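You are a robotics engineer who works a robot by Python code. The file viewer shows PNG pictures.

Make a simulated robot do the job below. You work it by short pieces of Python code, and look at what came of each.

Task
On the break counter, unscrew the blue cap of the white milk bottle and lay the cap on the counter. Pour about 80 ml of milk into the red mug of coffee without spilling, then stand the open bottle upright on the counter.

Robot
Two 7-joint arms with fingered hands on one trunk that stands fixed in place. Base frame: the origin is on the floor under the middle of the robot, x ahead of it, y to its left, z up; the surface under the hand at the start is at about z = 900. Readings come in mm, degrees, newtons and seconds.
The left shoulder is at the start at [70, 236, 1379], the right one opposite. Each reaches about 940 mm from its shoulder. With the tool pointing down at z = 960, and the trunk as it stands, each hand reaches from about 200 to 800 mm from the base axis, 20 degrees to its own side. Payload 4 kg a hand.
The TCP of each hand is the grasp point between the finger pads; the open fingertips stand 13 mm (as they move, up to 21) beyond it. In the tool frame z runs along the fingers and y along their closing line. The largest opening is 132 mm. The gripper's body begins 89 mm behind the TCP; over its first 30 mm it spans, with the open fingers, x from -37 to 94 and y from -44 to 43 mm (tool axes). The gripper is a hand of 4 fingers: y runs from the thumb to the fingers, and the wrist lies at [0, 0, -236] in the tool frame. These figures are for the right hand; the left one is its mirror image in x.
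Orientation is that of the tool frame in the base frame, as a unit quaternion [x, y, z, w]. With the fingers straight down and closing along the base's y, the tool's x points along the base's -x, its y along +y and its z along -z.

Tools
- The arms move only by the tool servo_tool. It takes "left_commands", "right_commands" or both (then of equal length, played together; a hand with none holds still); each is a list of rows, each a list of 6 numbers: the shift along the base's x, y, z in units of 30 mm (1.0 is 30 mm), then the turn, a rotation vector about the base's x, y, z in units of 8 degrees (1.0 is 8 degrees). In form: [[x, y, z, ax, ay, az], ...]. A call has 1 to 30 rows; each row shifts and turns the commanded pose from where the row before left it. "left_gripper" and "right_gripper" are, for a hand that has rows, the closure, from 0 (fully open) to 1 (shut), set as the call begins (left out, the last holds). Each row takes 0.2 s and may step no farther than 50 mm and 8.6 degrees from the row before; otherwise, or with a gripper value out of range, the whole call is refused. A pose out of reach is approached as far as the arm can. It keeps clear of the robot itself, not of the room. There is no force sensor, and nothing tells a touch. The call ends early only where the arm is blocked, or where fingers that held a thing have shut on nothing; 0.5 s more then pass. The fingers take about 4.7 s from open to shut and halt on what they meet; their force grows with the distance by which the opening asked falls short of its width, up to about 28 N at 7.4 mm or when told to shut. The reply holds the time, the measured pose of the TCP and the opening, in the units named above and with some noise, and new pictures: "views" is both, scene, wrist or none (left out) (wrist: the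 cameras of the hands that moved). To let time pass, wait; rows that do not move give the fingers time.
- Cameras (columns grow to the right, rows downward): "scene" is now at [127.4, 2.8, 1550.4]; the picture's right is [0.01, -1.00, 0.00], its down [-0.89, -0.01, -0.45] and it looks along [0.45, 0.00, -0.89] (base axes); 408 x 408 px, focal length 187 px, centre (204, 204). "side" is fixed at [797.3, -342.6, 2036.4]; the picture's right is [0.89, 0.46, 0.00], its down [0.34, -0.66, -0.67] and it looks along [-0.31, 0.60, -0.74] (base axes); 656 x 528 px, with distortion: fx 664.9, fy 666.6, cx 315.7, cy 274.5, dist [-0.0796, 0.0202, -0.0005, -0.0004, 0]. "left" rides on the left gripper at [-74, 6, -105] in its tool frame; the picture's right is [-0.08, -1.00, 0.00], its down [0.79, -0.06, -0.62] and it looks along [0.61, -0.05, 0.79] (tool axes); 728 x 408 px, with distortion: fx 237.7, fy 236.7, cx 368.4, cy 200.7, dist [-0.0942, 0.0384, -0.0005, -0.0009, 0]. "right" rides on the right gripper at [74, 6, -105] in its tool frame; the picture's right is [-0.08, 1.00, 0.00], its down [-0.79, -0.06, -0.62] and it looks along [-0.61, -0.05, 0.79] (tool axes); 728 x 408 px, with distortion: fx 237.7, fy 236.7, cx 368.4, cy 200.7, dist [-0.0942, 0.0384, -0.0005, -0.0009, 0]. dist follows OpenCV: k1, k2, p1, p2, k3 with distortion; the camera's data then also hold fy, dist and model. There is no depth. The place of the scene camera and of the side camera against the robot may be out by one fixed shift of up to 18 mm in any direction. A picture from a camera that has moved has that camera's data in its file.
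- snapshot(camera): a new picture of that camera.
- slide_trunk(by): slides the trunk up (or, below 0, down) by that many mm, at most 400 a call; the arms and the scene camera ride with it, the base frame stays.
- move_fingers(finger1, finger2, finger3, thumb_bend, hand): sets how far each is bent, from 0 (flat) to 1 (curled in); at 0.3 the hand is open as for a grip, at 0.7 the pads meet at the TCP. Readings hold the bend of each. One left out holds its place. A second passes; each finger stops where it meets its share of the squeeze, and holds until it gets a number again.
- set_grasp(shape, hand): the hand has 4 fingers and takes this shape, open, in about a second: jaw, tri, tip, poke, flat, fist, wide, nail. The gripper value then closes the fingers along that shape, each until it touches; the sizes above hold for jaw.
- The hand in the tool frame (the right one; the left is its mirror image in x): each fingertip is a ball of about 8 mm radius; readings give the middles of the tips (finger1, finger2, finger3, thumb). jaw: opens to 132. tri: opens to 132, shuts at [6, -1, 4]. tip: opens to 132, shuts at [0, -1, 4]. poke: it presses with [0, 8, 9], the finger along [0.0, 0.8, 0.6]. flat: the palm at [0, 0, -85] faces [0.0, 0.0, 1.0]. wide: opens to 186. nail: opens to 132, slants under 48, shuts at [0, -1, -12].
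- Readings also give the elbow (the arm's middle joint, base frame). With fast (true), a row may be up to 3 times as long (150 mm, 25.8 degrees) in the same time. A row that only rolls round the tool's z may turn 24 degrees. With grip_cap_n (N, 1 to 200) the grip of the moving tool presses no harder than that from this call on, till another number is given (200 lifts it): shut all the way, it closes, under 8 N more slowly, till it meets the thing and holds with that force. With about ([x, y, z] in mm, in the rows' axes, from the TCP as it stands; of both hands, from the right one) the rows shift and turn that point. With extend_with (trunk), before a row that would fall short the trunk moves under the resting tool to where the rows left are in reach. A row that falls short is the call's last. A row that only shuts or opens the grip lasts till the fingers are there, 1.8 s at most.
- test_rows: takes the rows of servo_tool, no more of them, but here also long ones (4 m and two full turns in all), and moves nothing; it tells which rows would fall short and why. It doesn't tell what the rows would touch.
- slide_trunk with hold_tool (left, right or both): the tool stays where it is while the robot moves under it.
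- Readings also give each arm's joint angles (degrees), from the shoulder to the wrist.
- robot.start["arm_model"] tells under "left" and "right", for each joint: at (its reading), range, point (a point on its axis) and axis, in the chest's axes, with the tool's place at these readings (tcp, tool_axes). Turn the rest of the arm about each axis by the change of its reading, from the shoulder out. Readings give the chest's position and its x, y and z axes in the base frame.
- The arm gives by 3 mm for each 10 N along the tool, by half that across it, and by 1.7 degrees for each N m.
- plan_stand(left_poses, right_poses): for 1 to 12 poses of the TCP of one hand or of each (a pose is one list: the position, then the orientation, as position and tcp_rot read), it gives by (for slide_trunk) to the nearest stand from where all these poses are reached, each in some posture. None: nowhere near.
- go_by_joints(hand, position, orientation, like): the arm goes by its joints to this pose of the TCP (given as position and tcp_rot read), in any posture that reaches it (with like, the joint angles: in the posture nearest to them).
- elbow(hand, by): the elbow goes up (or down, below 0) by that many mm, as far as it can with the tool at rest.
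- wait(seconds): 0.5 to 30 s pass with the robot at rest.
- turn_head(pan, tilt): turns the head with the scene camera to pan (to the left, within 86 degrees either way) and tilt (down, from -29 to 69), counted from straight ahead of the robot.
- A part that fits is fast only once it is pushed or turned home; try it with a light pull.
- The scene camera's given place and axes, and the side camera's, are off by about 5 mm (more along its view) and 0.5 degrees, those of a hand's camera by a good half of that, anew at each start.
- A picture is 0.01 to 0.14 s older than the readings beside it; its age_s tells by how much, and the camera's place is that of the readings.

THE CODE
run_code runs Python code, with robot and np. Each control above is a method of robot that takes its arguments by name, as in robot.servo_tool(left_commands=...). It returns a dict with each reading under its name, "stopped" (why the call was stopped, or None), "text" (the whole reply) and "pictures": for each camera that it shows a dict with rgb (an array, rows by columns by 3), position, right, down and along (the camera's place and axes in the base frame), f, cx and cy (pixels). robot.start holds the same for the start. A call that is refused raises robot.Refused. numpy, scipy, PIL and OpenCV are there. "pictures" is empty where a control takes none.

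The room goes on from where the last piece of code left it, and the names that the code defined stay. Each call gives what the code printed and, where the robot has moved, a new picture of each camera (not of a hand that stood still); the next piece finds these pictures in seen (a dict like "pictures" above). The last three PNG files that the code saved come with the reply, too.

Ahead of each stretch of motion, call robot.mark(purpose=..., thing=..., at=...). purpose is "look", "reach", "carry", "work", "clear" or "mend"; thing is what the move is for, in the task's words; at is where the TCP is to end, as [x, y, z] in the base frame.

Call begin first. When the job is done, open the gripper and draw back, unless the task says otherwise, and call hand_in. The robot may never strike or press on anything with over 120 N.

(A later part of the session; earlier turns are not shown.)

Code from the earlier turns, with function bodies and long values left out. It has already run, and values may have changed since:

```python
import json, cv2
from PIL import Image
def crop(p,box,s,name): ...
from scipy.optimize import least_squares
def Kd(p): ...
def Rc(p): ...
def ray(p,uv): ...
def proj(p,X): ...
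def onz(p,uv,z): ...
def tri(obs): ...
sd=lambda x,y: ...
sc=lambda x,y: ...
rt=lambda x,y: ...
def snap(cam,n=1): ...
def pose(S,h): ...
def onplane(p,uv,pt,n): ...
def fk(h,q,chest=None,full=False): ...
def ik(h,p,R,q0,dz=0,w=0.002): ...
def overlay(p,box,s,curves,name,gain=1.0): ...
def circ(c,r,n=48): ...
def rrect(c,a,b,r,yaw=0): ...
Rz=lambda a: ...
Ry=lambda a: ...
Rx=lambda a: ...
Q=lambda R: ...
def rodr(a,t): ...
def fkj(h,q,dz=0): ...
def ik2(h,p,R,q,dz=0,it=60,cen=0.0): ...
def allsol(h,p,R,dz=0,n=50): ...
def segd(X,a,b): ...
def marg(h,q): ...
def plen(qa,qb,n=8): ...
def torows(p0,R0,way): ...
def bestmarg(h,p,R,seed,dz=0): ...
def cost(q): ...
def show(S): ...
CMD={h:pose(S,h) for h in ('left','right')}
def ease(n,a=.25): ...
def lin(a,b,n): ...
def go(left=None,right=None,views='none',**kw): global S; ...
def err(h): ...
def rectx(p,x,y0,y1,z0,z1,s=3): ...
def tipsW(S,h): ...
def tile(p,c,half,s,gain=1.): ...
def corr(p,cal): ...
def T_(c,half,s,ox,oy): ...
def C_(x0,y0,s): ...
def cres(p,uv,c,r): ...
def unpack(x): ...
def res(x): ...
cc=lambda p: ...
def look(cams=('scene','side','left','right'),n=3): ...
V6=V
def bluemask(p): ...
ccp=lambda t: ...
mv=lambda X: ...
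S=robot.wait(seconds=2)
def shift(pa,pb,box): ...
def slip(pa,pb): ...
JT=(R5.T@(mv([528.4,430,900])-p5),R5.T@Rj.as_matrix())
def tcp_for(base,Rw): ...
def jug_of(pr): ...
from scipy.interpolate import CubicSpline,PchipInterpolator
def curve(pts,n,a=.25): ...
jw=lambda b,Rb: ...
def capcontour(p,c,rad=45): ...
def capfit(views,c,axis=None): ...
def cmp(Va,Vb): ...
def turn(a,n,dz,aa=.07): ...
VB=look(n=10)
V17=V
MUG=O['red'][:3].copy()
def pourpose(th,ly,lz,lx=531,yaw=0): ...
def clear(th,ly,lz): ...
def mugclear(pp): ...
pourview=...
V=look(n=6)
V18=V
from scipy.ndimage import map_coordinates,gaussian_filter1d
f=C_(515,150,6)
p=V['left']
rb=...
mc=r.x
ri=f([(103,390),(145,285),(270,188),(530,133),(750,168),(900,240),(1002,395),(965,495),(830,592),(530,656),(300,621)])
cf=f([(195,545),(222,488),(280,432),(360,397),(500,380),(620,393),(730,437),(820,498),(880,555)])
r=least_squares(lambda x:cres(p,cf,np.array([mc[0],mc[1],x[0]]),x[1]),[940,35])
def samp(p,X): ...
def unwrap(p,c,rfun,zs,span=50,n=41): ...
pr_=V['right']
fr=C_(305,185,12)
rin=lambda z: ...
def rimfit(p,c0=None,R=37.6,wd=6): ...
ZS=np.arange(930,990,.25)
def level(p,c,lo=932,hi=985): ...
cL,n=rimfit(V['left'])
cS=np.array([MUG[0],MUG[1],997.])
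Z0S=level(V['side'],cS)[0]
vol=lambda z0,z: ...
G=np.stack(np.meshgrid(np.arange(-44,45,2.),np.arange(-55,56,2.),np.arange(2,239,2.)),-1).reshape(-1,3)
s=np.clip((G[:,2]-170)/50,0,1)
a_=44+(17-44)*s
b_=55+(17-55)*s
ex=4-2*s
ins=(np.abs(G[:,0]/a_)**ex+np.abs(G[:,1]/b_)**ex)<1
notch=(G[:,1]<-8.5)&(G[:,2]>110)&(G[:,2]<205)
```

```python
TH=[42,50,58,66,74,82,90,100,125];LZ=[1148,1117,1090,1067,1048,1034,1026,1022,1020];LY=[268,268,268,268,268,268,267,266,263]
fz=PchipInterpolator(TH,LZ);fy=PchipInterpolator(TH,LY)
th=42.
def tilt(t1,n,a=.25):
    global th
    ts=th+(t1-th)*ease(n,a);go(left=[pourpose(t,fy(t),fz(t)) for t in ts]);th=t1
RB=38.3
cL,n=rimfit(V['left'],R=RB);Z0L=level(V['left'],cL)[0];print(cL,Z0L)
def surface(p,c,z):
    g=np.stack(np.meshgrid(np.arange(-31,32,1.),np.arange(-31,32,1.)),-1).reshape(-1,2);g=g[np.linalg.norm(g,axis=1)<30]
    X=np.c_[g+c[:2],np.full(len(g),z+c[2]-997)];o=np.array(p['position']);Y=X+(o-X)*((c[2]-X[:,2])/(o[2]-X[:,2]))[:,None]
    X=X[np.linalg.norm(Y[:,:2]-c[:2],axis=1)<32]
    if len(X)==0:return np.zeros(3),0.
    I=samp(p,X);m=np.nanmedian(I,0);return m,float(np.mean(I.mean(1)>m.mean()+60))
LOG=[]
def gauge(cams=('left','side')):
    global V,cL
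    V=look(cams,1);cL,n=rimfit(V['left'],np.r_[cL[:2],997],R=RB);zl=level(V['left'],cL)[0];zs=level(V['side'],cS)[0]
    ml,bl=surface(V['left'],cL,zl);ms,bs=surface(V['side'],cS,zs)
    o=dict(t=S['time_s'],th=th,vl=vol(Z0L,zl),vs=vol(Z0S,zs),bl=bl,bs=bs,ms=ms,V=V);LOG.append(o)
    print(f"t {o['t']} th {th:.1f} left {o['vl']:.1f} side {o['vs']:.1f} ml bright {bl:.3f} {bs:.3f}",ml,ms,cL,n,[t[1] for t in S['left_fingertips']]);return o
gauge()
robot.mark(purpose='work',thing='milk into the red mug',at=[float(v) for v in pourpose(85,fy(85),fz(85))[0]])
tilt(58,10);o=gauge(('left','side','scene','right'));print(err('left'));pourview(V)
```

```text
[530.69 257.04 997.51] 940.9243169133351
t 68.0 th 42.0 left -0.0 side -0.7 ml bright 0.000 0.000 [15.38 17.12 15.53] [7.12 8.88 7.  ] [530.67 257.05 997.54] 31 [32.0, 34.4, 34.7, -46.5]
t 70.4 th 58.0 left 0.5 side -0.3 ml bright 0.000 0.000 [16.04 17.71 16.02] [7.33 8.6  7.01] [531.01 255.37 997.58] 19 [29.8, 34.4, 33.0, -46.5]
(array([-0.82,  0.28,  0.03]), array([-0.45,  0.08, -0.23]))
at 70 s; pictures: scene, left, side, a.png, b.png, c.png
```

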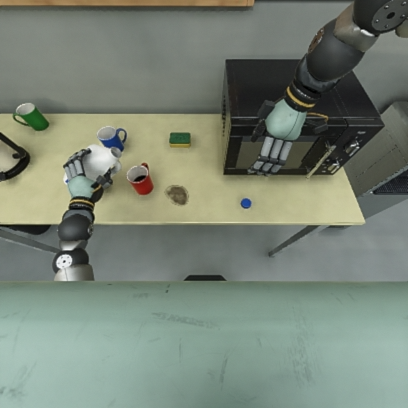

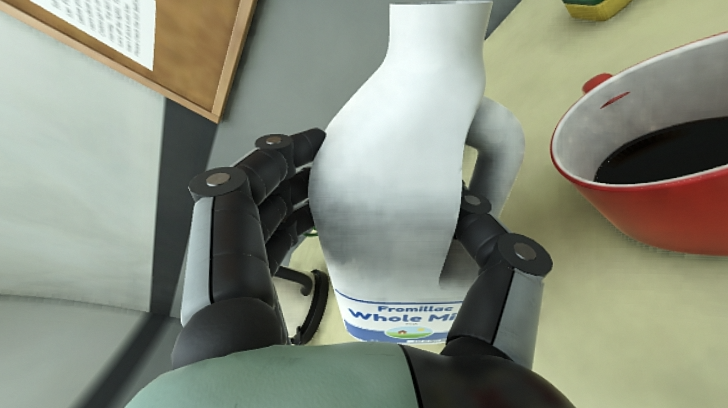

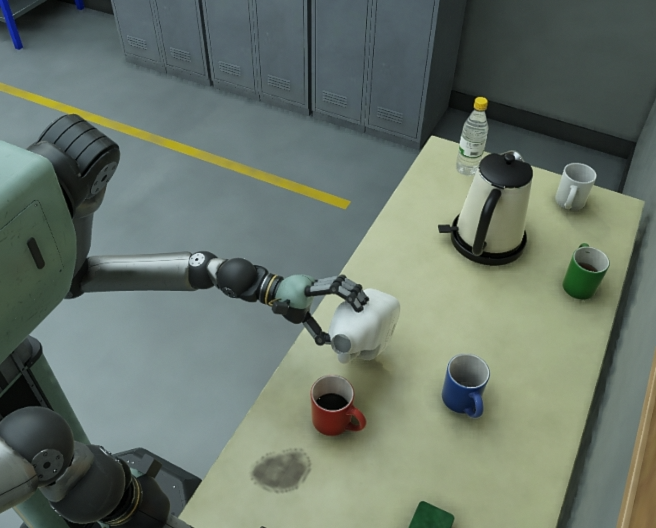

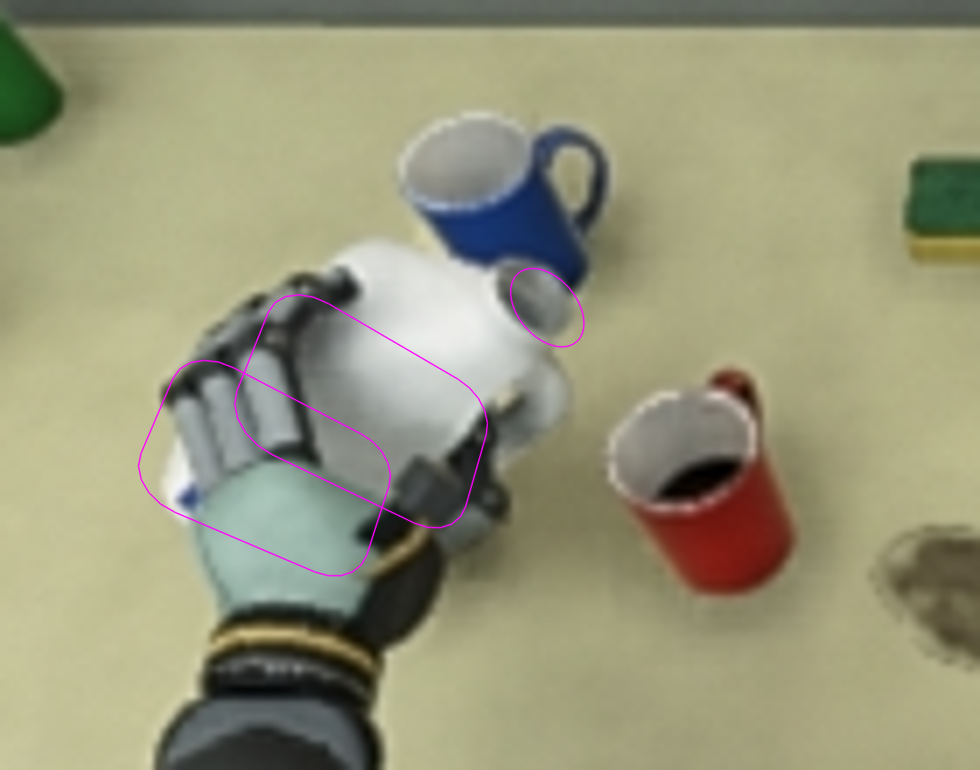

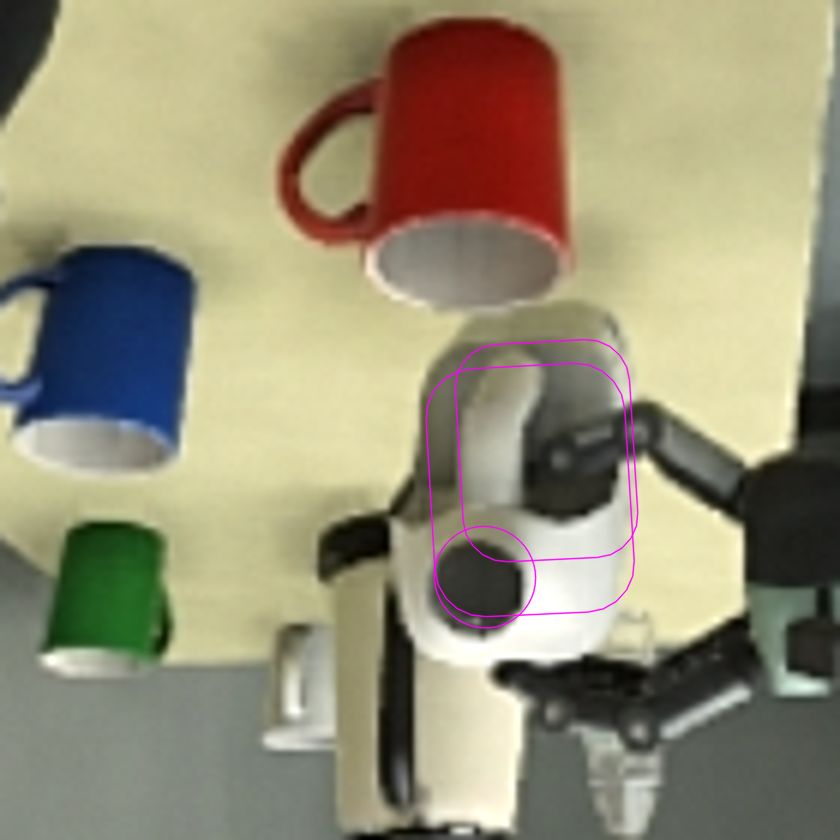

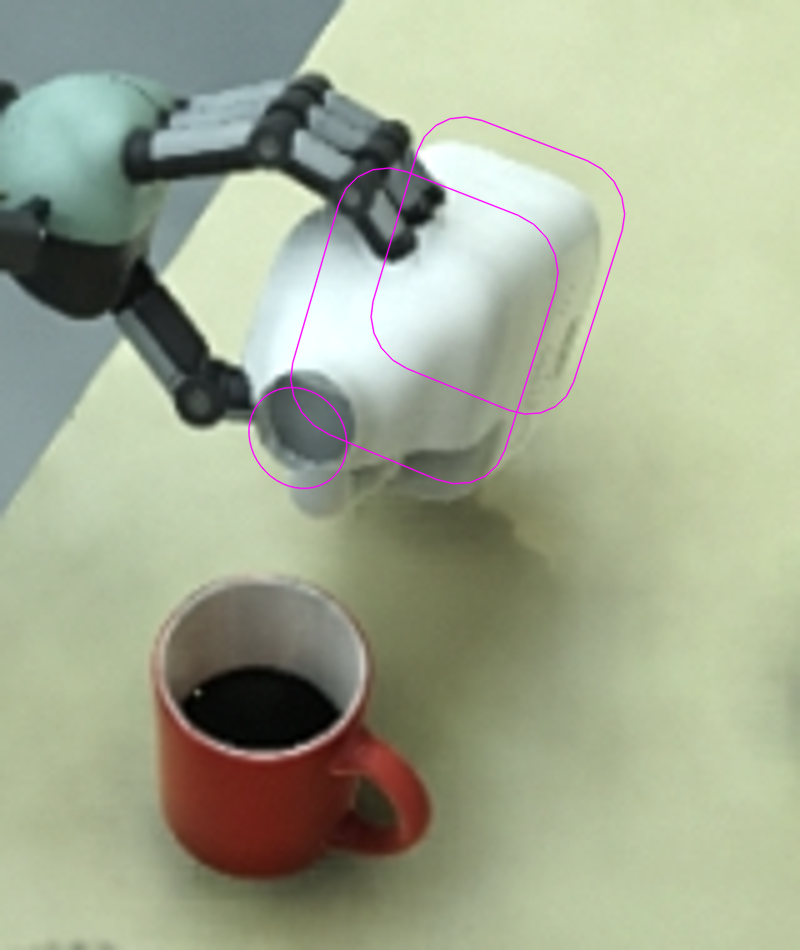

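```python
V=look(n=3);V19=V;S19=S
b,Rb=jug_of(pose(S,'left'))
m,e=tri([(V['side'],C_(280,260,5)([(307,421)])[0]),(V['scene'],C_(40,110,7)([(533,298)])[0]),(V['right'],C_(270,190,6)([(478+6,587+6)])[0])]);print(m,e,'in bottle frame',Rb.T@(m-b))
Image.fromarray(np.vstack([np.hstack([overlay(v['left'],(370,0,530,60),3.5,[],None,1.1),overlay(v['left'],(315,285,475,345),3.5,[],None,1.1)]) for v in (V6,V17,V18,V19)])).save('a.png')
_=overlay(V['left'],(230,80,400,260),5,[],'b.png',1.3)
show(S)
```

```text
[ 530.95  282.91 1110.36] [0.16 0.21 0.33] in bottle frame [  4.05   6.38 237.18]
left [519.1, 363.5, 1082.0] [0.325, 0.648, 0.368, 0.583] w 60.5 q [-25.0, -4.8, 25.4, 127.1, -20.1, -12.3, 41.4] tips [[-22.8, 29.8, 4.9], [-0.1, 34.4, 5.3], [23.3, 33.0, 3.6], [-0.4, -46.5, 3.8]]
right [465.7, -129.6, 1179.7] [-0.7, 0.703, 0.093, 0.091] w 92.7 q [118.6, 44.5, -106.7, 119.1, -67.9, 23.1, -11.5] tips [[23.2, 54.4, 4.6], [0.6, 54.6, 5.7], [-22.8, 53.6, 5.3], [-0.3, -56.0, 3.1]]
t 70.4 stopped None chest [3.7, 0.1, 1378.6]
at 70 s; pictures: a.png, b.png
```

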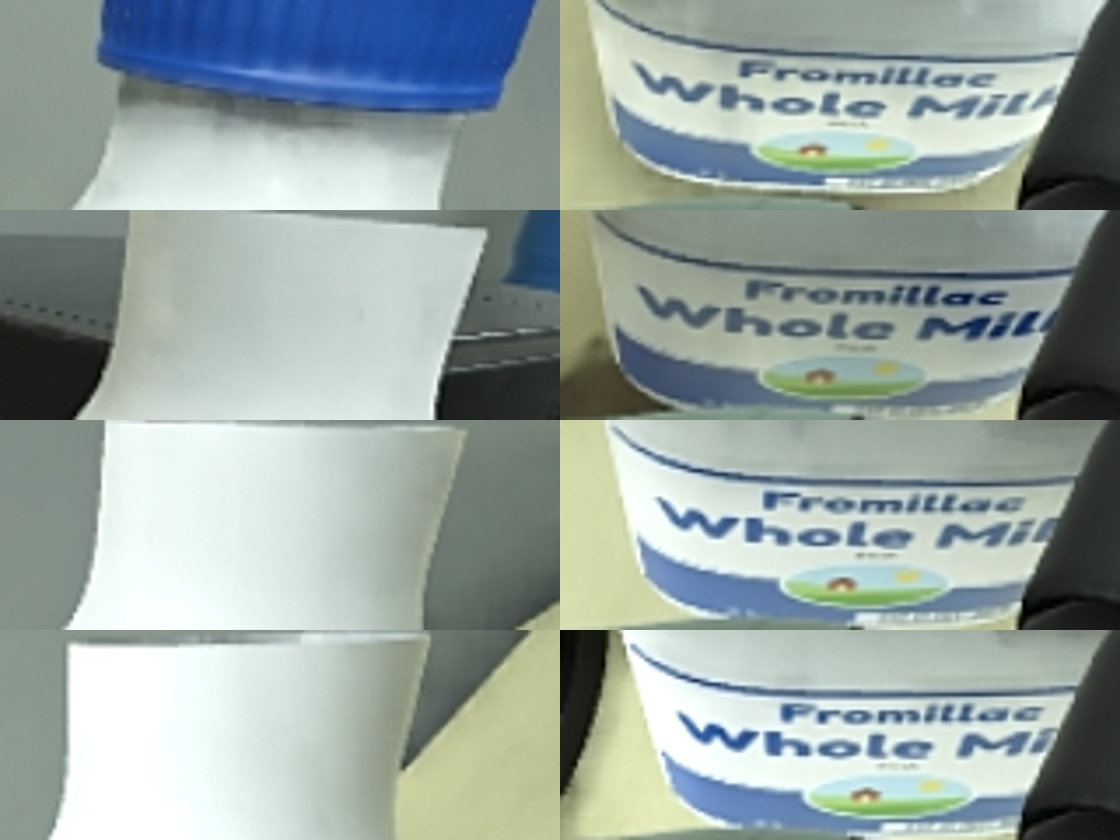

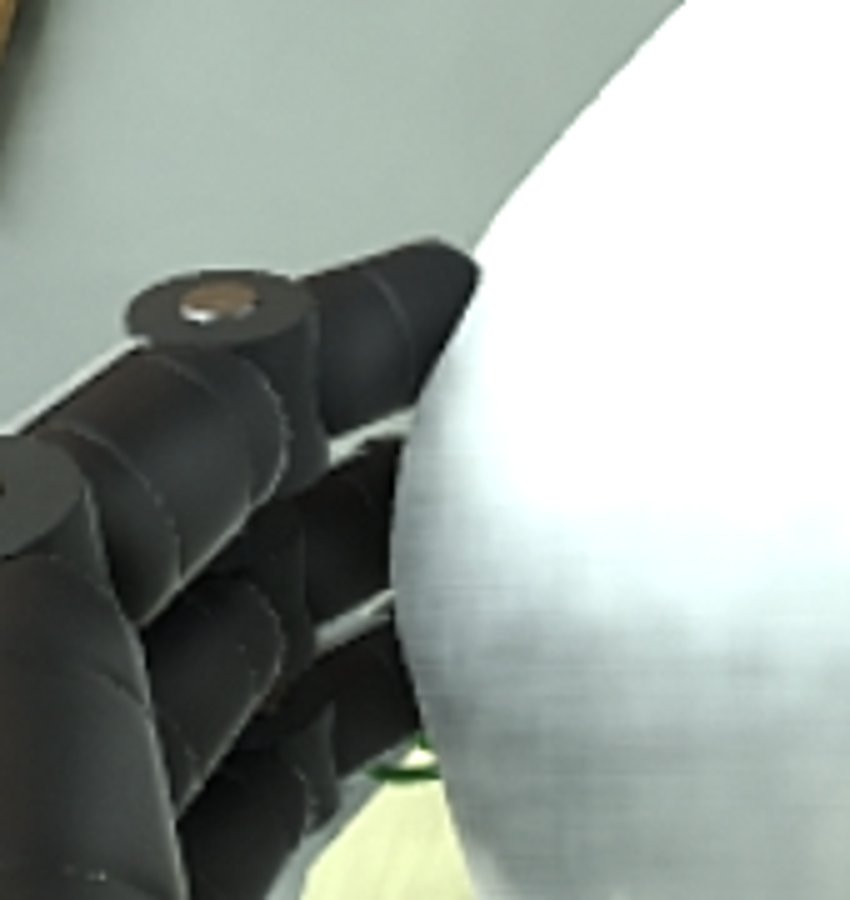

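```python
JT0=(JT[0].copy(),JT[1].copy())
def barn(p):
    a=p['rgb'][318:345,370:440].astype(float);r=cv2.GaussianBlur((a[...,0]-a[...,1])/(a[...,0]+a[...,1]+10),(0,0),1.2)
    w=np.maximum(r-.5*r.max(),0);Y,X=np.mgrid[318:345,370:440];return np.array([(X*w).sum(),(Y*w).sum()])/w.sum()
print([barn(v['left']) for v in (V6,V17,V18,V19)])
BX=barn(V19['left'])[0]
def sagof(p): return 5.5+(barn(p)[0]-BX)*5/13.1
def setsag(s):
    global JT,SAG
    SAG=s;Pv=np.array([0,-19,172.]);Rr_=Rx(-s);JT=(JT0[0]+JT0[1]@(Pv-Rr_@Pv),JT0[1]@Rr_)
setsag(5.5);LIP=np.array([4,-18,239.])
TH=[42,50,58,66,74,82,90,100,125];LZ=[1140,1105,1078,1058,1043,1031,1024,1021,1020];LY=[267,267,267,267,267,267,266,265,263]
fz=PchipInterpolator(TH,LZ);fy=PchipInterpolator(TH,LY)
print([(t,clear(t,fy(t),fz(t))) for t in range(52,100,4)])
def tilt(t1,n):
    global th
    go(left=lin(CMD['left'],pourpose(t1,fy(t1),fz(t1)),n));th=t1
tilt(61,7);o=gauge(('left','side','scene','right'));print(err('left'),'sag',sagof(V['left']));pourview(V)
```

```text
[array([386.78, 327.31]), array([389.22, 332.  ]), array([395.43, 331.47]), array([401.84, 331.73])]
[(52, (25, 19)), (56, (19, 17)), (60, (15, 18)), (64, (13, 22)), (68, (12, 27)), (72, (11, 34)), (76, (11, 43)), (80, (12, 53)), (84, (13, 64)), (88, (13, 77)), (92, (14, 86)), (96, (15, 90))]
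t 72.3 th 61.0 left -0.0 side -0.4 ml bright 0.000 0.000 [9.31 5.87 1.97] [7.03 8.44 6.91] [532.08 255.5  997.63] 16 [29.8, 34.4, 33.0, -47.4]
(array([-0.62,  1.37, -1.12]), array([-0.47,  0.35, -0.22])) sag 6.881307181172086
at 72 s; pictures: scene, left, side, a.png, b.png, c.png
```

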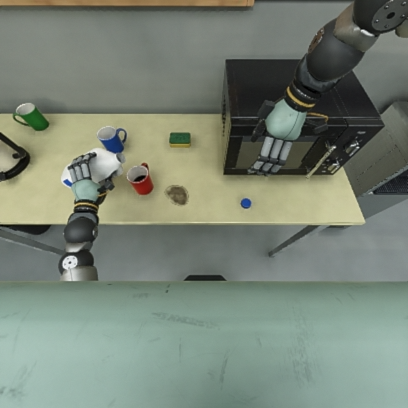

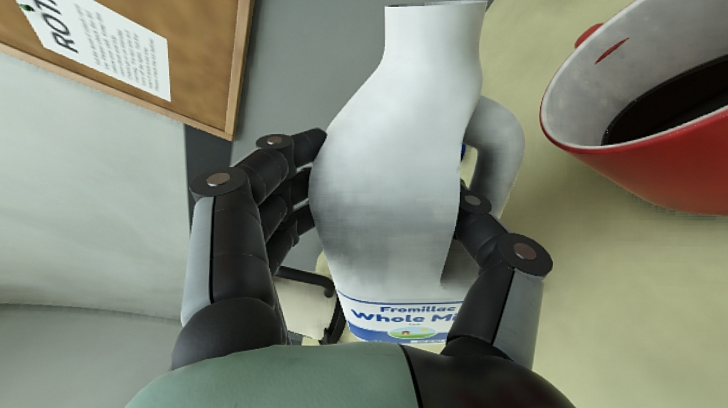

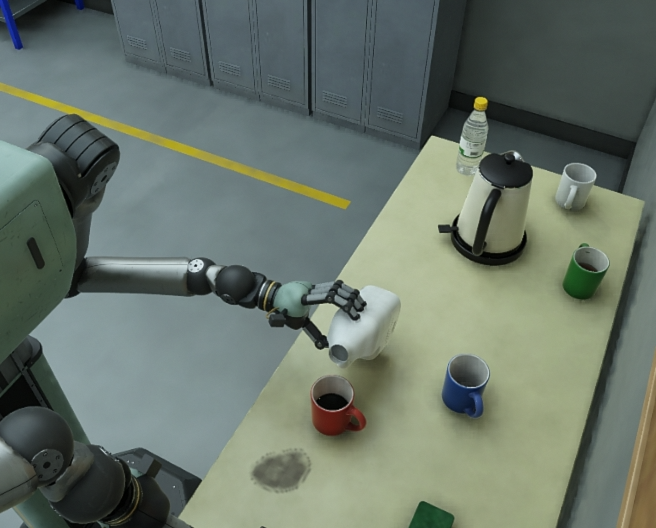

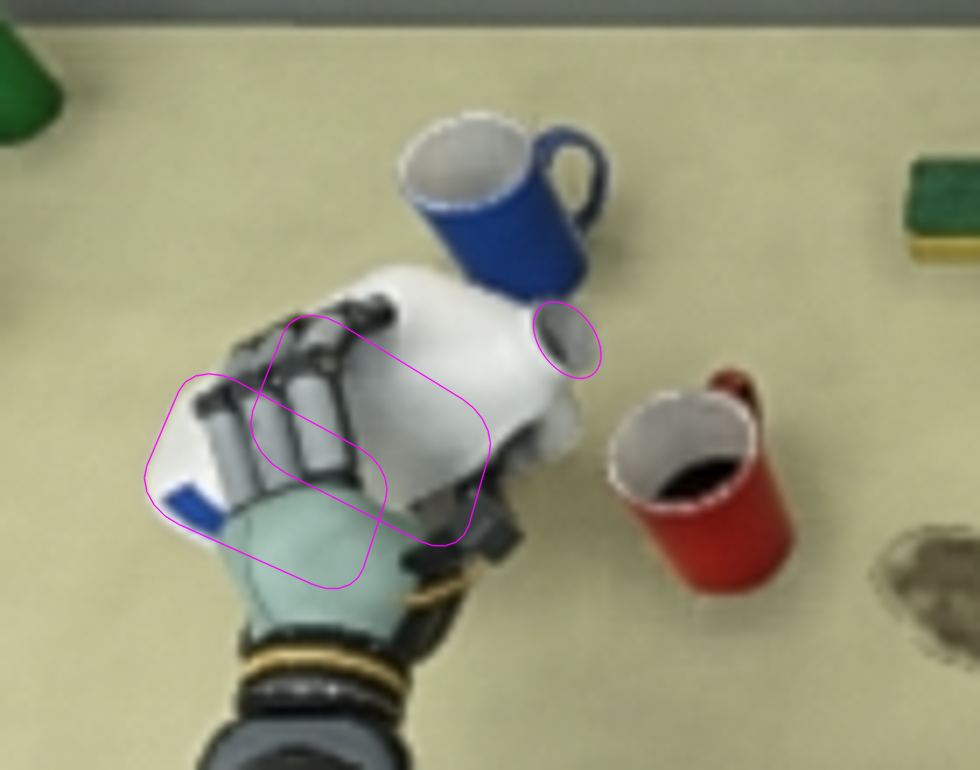

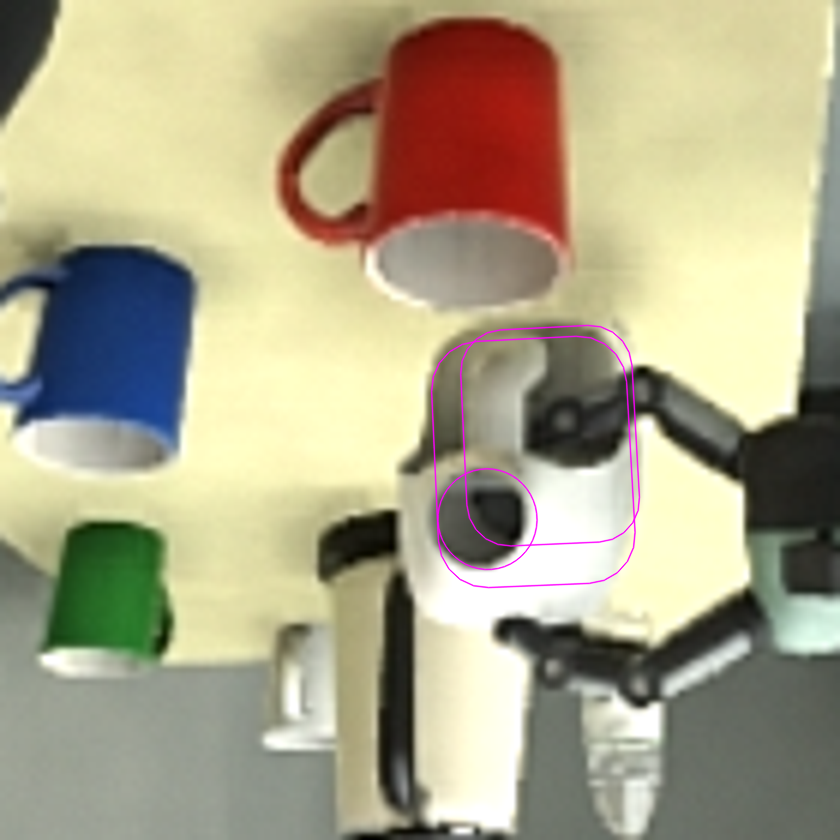

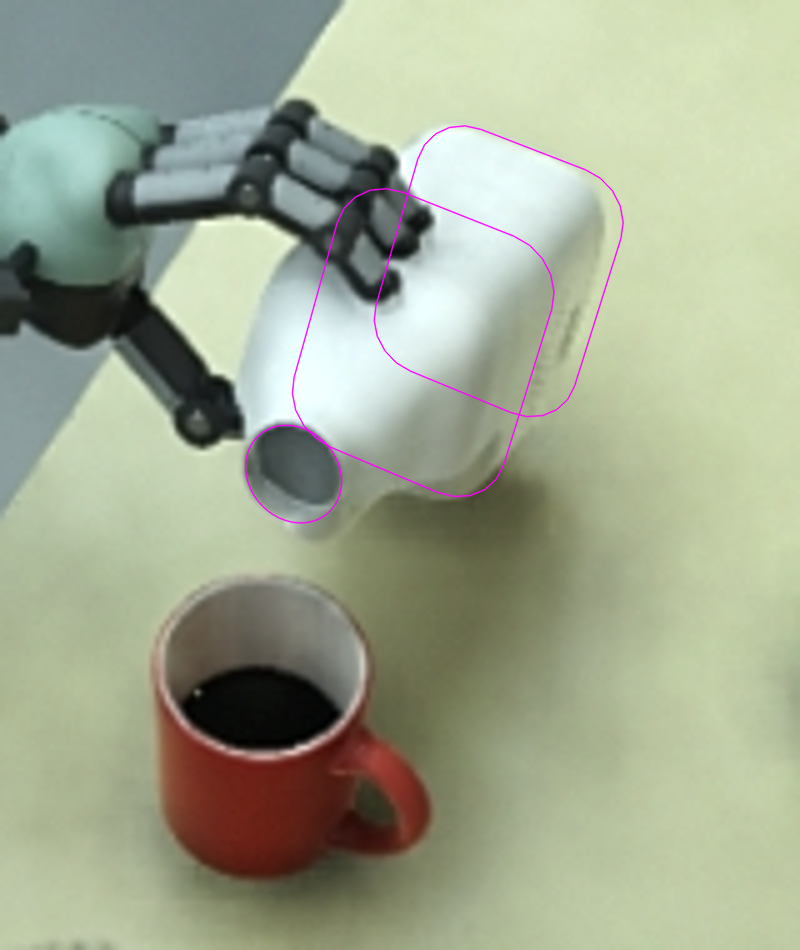

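```python
def gauge(cams=('left','side')):
    global V
    V=look(cams,1);zs=level(V['side'],cS)[0];ms,bs=surface(V['side'],cS,zs)
    o=dict(t=S['time_s'],th=th,vs=vol(Z0S,zs),bs=bs,ms=ms,V=V,sag=sagof(V['left']));LOG.append(o)
    print(f"t {o['t']} th {th:.1f} true {th-o['sag']+SAG:.1f} side {o['vs']:.1f} ml bright {bs:.3f} sag {o['sag']:.1f}",ms,[t[1] for t in S['left_fingertips']]);return o
setsag(7.5);tilt(70,7);o=gauge(('left','side','scene','right'));print(err('left'));pourview(V)
```

```text
t 74.0 th 70.0 true 70.1 side 0.5 ml bright 0.000 sag 7.4 [7.28 8.65 7.05] [29.4, 34.4, 31.8, -47.4]
(array([ 1.48,  1.44, -0.46]), array([-0.31, -0.03, -0.06]))
at 74 s; pictures: scene, left, side, a.png, b.png, c.png
```

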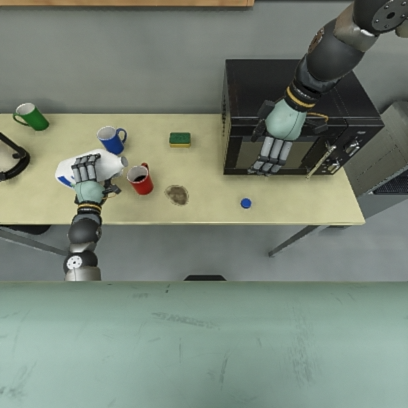

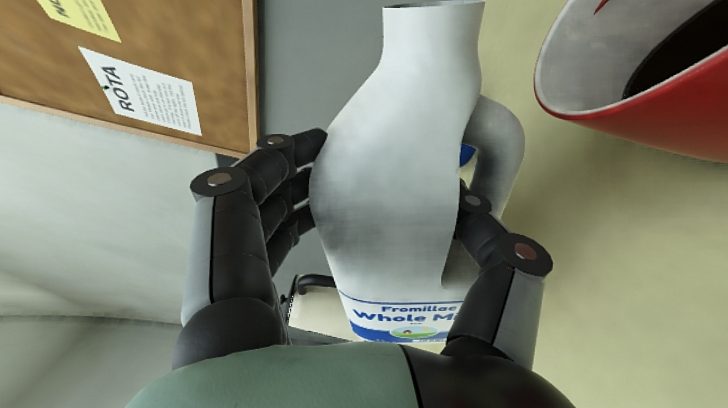

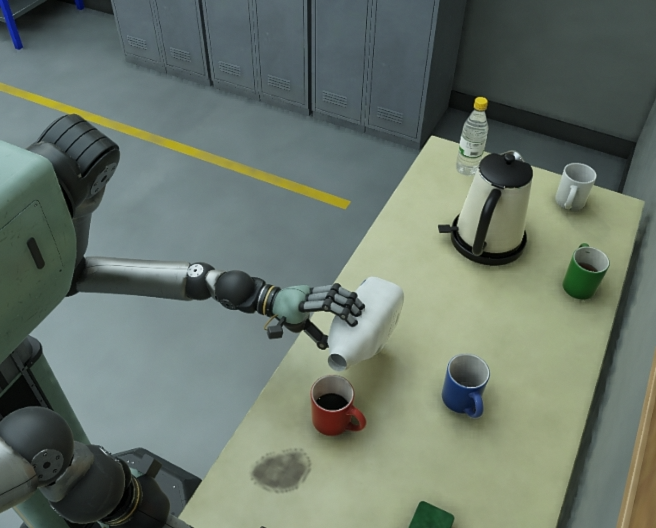

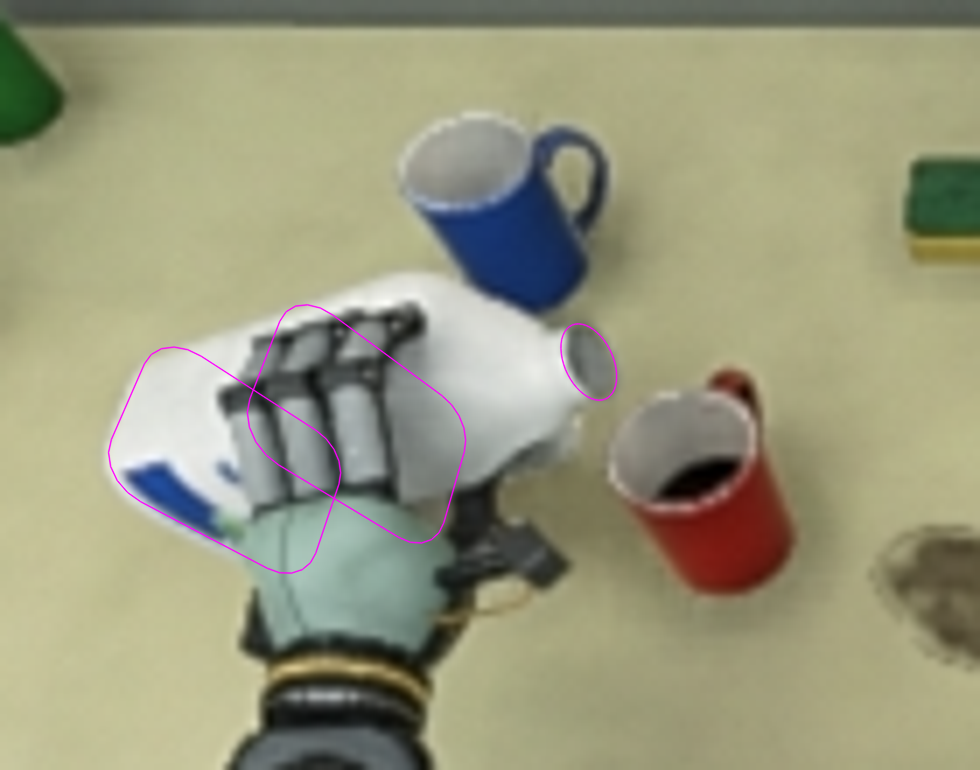

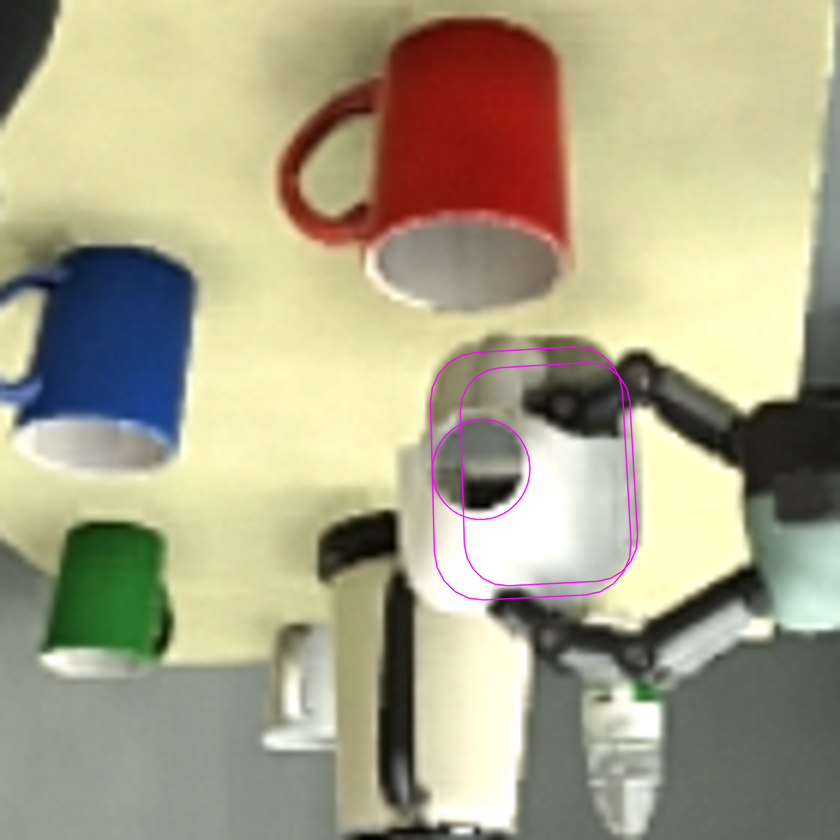

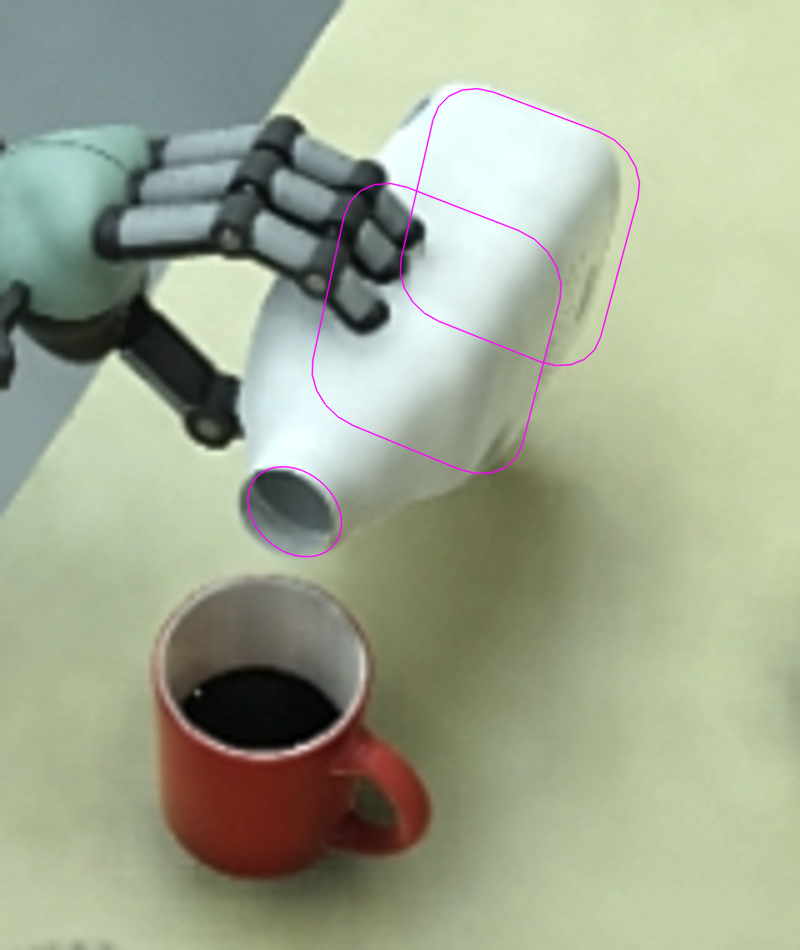

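```python
def flowing(o): return o['vs']>2.5 or o['bs']>0.008 or o['ms'].mean()>13
hit=False
while th<100:
    tilt(th+1.5,2);o=gauge()
    if flowing(o): hit=True;break
    if abs(o['sag']-SAG)>3 or S['stopped']:break
if hit:
    if o['vs']<35:
        S=robot.wait(seconds=.5);o2=gauge();rate=(o2['vs']-o['vs'])/(o2['t']-o['t']);print('rate',rate)
    else: o2=o;rate=99
    if o2['vs']+3.5*rate>70: tilt(th-4,2);gauge()
def strip(L_):
    Image.fromarray(np.hstack([overlay(o['V']['side'],(303,345,363,440),5,[],None,1.2) for o in L_])).save('a.png')
strip(LOG[-4:])
```

```text
t 74.7 th 71.5 true 71.4 side -0.2 ml bright 0.000 sag 7.6 [7.11 8.88 7.  ] [29.4, 34.4, 31.8, -47.4]
t 75.3 th 73.0 true 72.8 side 0.7 ml bright 0.000 sag 7.7 [7.31 8.73 6.79] [29.4, 34.4, 31.8, -47.4]
t 76.0 th 74.5 true 74.3 side -0.1 ml bright 0.000 sag 7.7 [7.17 8.81 6.8 ] [29.4, 34.4, 31.8, -47.4]
t 76.6 th 76.0 true 75.8 side 0.2 ml bright 0.000 sag 7.7 [7.06 8.72 6.81] [29.4, 34.4, 31.8, -47.4]
t 77.3 th 77.5 true 77.1 side -0.2 ml bright 0.000 sag 7.9 [7.49 8.83 6.8 ] [29.4, 34.4, 31.8, -47.4]
t 78.3 th 79.0 true 78.5 side -0.1 ml bright 0.000 sag 8.0 [7.34 8.44 6.95] [29.4, 34.4, 31.8, -47.4]
t 79.2 th 80.5 true 80.0 side 0.8 ml bright 0.000 sag 8.0 [7.29 8.48 6.9 ] [29.4, 34.4, 31.8, -47.4]
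t 80.1 th 82.0 true 81.5 side 0.1 ml bright 0.000 sag 8.0 [7.14 8.68 6.96] [29.4, 34.4, 31.8, -47.4]
t 80.7 th 83.5 true 83.0 side 0.2 ml bright 0.000 sag 8.0 [7.22 8.73 7.21] [29.4, 34.4, 31.8, -47.4]
t 81.3 th 85.0 true 84.5 side 0.1 ml bright 0.000 sag 8.0 [7.51 8.8  7.  ] [29.4, 34.4, 31.8, -47.4]
t 82.0 th 86.5 true 86.0 side -0.2 ml bright 0.000 sag 8.0 [7.14 8.67 6.97] [29.4, 34.4, 31.8, -47.4]
t 82.6 th 88.0 true 87.5 side 0.3 ml bright 0.000 sag 8.0 [7.39 8.84 7.  ] [29.4, 34.4, 31.8, -47.4]
t 83.2 th 89.5 true 89.0 side 0.6 ml bright 0.000 sag 8.0 [7.4  8.59 6.66] [29.4, 33.2, 31.6, -47.4]
t 84.2 th 91.0 true 90.6 side 0.1 ml bright 0.000 sag 7.9 [7.49 8.58 6.78] [29.4, 33.2, 31.6, -47.4]
t 84.9 th 92.5 true 92.1 side 0.1 ml bright 0.000 sag 7.9 [7.11 8.64 6.78] [29.4, 33.2, 31.6, -47.4]
t 85.6 th 94.0 true 93.6 side 0.6 ml bright 0.000 sag 7.9 [7.28 8.79 6.97] [29.4, 33.2, 31.6, -48.2]
t 86.3 th 95.5 true 95.1 side -0.6 ml bright 0.000 sag 7.9 [7.43 8.83 6.95] [29.4, 33.2, 31.6, -46.8]
t 87.1 th 97.0 true 96.7 side 0.2 ml bright 0.000 sag 7.8 [7.14 8.66 6.91] [29.4, 33.2, 31.6, -47.4]
t 87.8 th 98.5 true 98.2 side 2.6 ml bright 0.085 sag 7.8 [23.49 18.05 12.47] [29.4, 33.2, 31.6, -46.8]
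t 88.4 th 98.5 true 98.2 side 12.8 ml bright 0.109 sag 7.8 [13.14 12.69  9.64] [29.4, 33.2, 31.6, -46.8]
rate 16.925758651343425
t 89.2 th 94.5 true 94.1 side 122.9 ml bright 0.000 sag 7.9 [81.78 69.65 50.34] [29.4, 33.2, 31.6, -46.8]
at 89 s; pictures: scene, left, side, a.png
```

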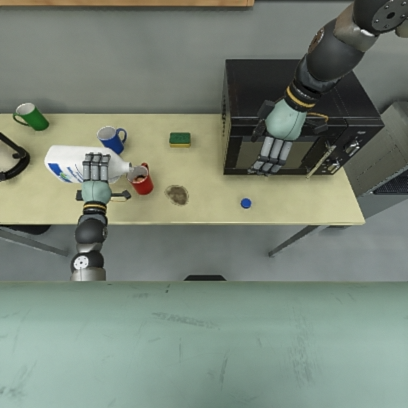

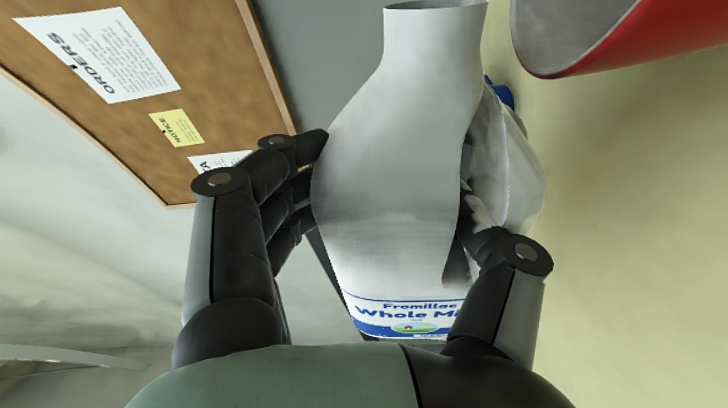

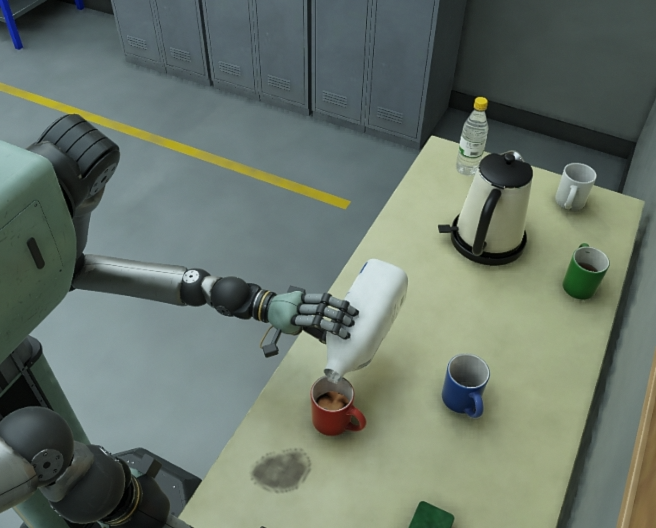

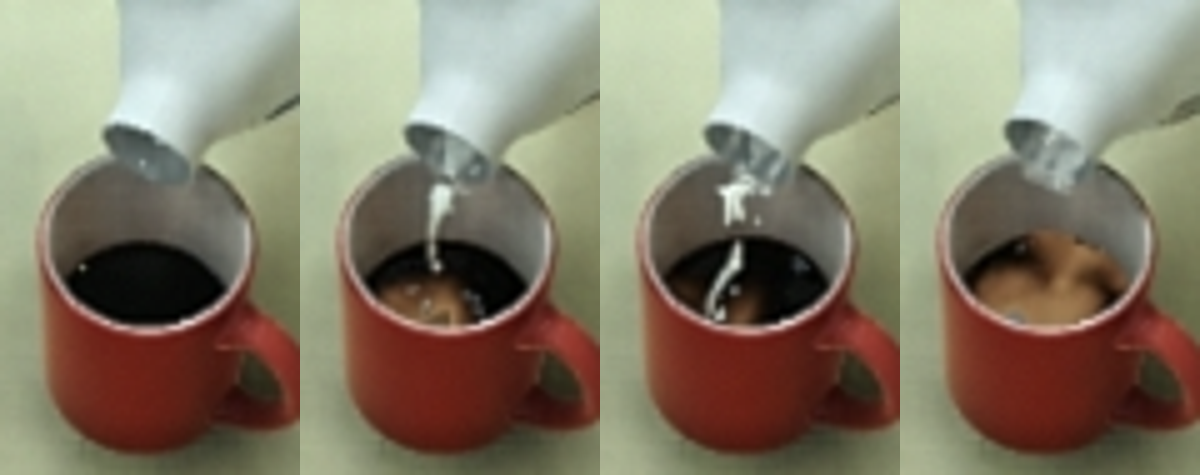

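```python
V=look(n=2);V20=V
cv=[circ([cS[0],cS[1],z],rin(z))[6:24] for z in (Z0S,Z0S+21.6)]
Image.fromarray(np.hstack([overlay(v['side'],(306,365,360,420),11,cv,None,1.6) for v in (V18,V)])).save('a.png')
Us=[unwrap(v['side'],cS,rin,ZS,55,45) for v in (V18,LOG[-3]['V'],LOG[-2]['V'],LOG[-1]['V'],V)]
Image.fromarray(np.clip(np.hstack(Us)[::-1]*1.7,0,255).astype(np.uint8)).resize((1125,720)).save('b.png')
for z,c,c0_ in zip(ZS[::6],np.median(Us[-1][:,8:-8],1)[::6],np.median(Us[0][:,8:-8],1)[::6]):print(z,c,c0_)
_=overlay(V['right'],(290,180,410,300),8,[],'c.png',1.3)
```

```text
930.0 [13.27 10.69  9.23] [ 8.83 10.15  8.53]
931.5 [13.38  9.85  7.88] [8.56 9.71 7.93]
933.0 [13.81  8.82  7.52] [7.94 8.46 6.7 ]
934.5 [17.04 10.12  6.33] [6.86 7.46 5.72]
936.0 [23.33 14.    7.01] [7.69 7.64 4.94]
937.5 [29.91 18.24 10.09] [9.95 8.72 4.95]
939.0 [37.64 23.96 14.48] [18.71 17.39 13.31]
940.5 [45.42 29.72 18.9 ] [30.72 28.28 23.12]
942.0 [50.94 35.13 23.74] [46.37 42.94 36.87]
943.5 [56.06 40.45 28.59] [61.66 58.48 52.07]
945.0 [62.6  48.25 36.57] [70.86 68.13 60.66]
946.5 [70.12 58.03 47.08] [74.12 70.62 62.28]
948.0 [75.49 66.19 56.32] [76.02 72.46 63.69]
949.5 [76.35 69.21 59.56] [77.86 73.63 64.72]
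951.0 [76.69 70.74 61.67] [79.14 74.32 65.76]
952.5 [77.29 72.08 63.23] [80.45 75.33 66.68]
954.0 [78.03 73.41 64.8 ] [81.27 76.37 67.58]
955.5 [78.55 74.12 65.71] [82.13 77.46 68.69]
957.0 [79.11 74.68 66.46] [83.03 78.57 69.86]
958.5 [79.83 75.49 67.39] [83.49 79.54 70.86]
960.0 [80.63 76.45 68.45] [84.17 80.39 71.71]
961.5 [81.63 77.51 69.66] [85.18 81.45 72.78]
963.0 [83.08 78.86 71.2 ] [86.52 82.97 74.29]
964.5 [84.5  80.23 72.72] [87.81 84.42 75.72]
966.0 [85.35 81.4  73.71] [88.38 85.02 76.41]
967.5 [86.23 82.57 74.72] [88.95 85.61 77.1 ]
969.0 [85.82 82.39 74.76] [89.67 86.58 78.07]
970.5 [85.19 82.01 74.65] [90.41 87.62 79.08]
972.0 [85.53 83.   75.8 ] [90.94 88.39 79.85]
973.5 [86.4  84.73 77.66] [91.37 89.02 80.51]
975.0 [91.73 91.19 84.35] [91.94 89.8  81.29]
976.5 [94.51 93.29 85.27] [92.68 90.75 82.22]
978.0 [97.41 95.62 86.83] [93.36 91.61 83.07]
979.5 [96.29 94.61 85.85] [93.81 92.17 83.7 ]
981.0 [95.23 94.2  84.8 ] [94.28 92.74 84.35]
982.5 [95.36 93.61 84.66] [94.74 93.37 85.  ]
984.0 [93.28 93.88 85.66] [95.19 93.98 85.64]
985.5 [93.41 92.98 85.91] [95.92 94.79 86.42]
987.0 [92.66 92.71 84.63] [96.67 95.61 87.22]
988.5 [91.85 91.71 84.62] [97.03 96.22 87.8 ]
at 92 s; pictures: a.png, b.png, c.png
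```

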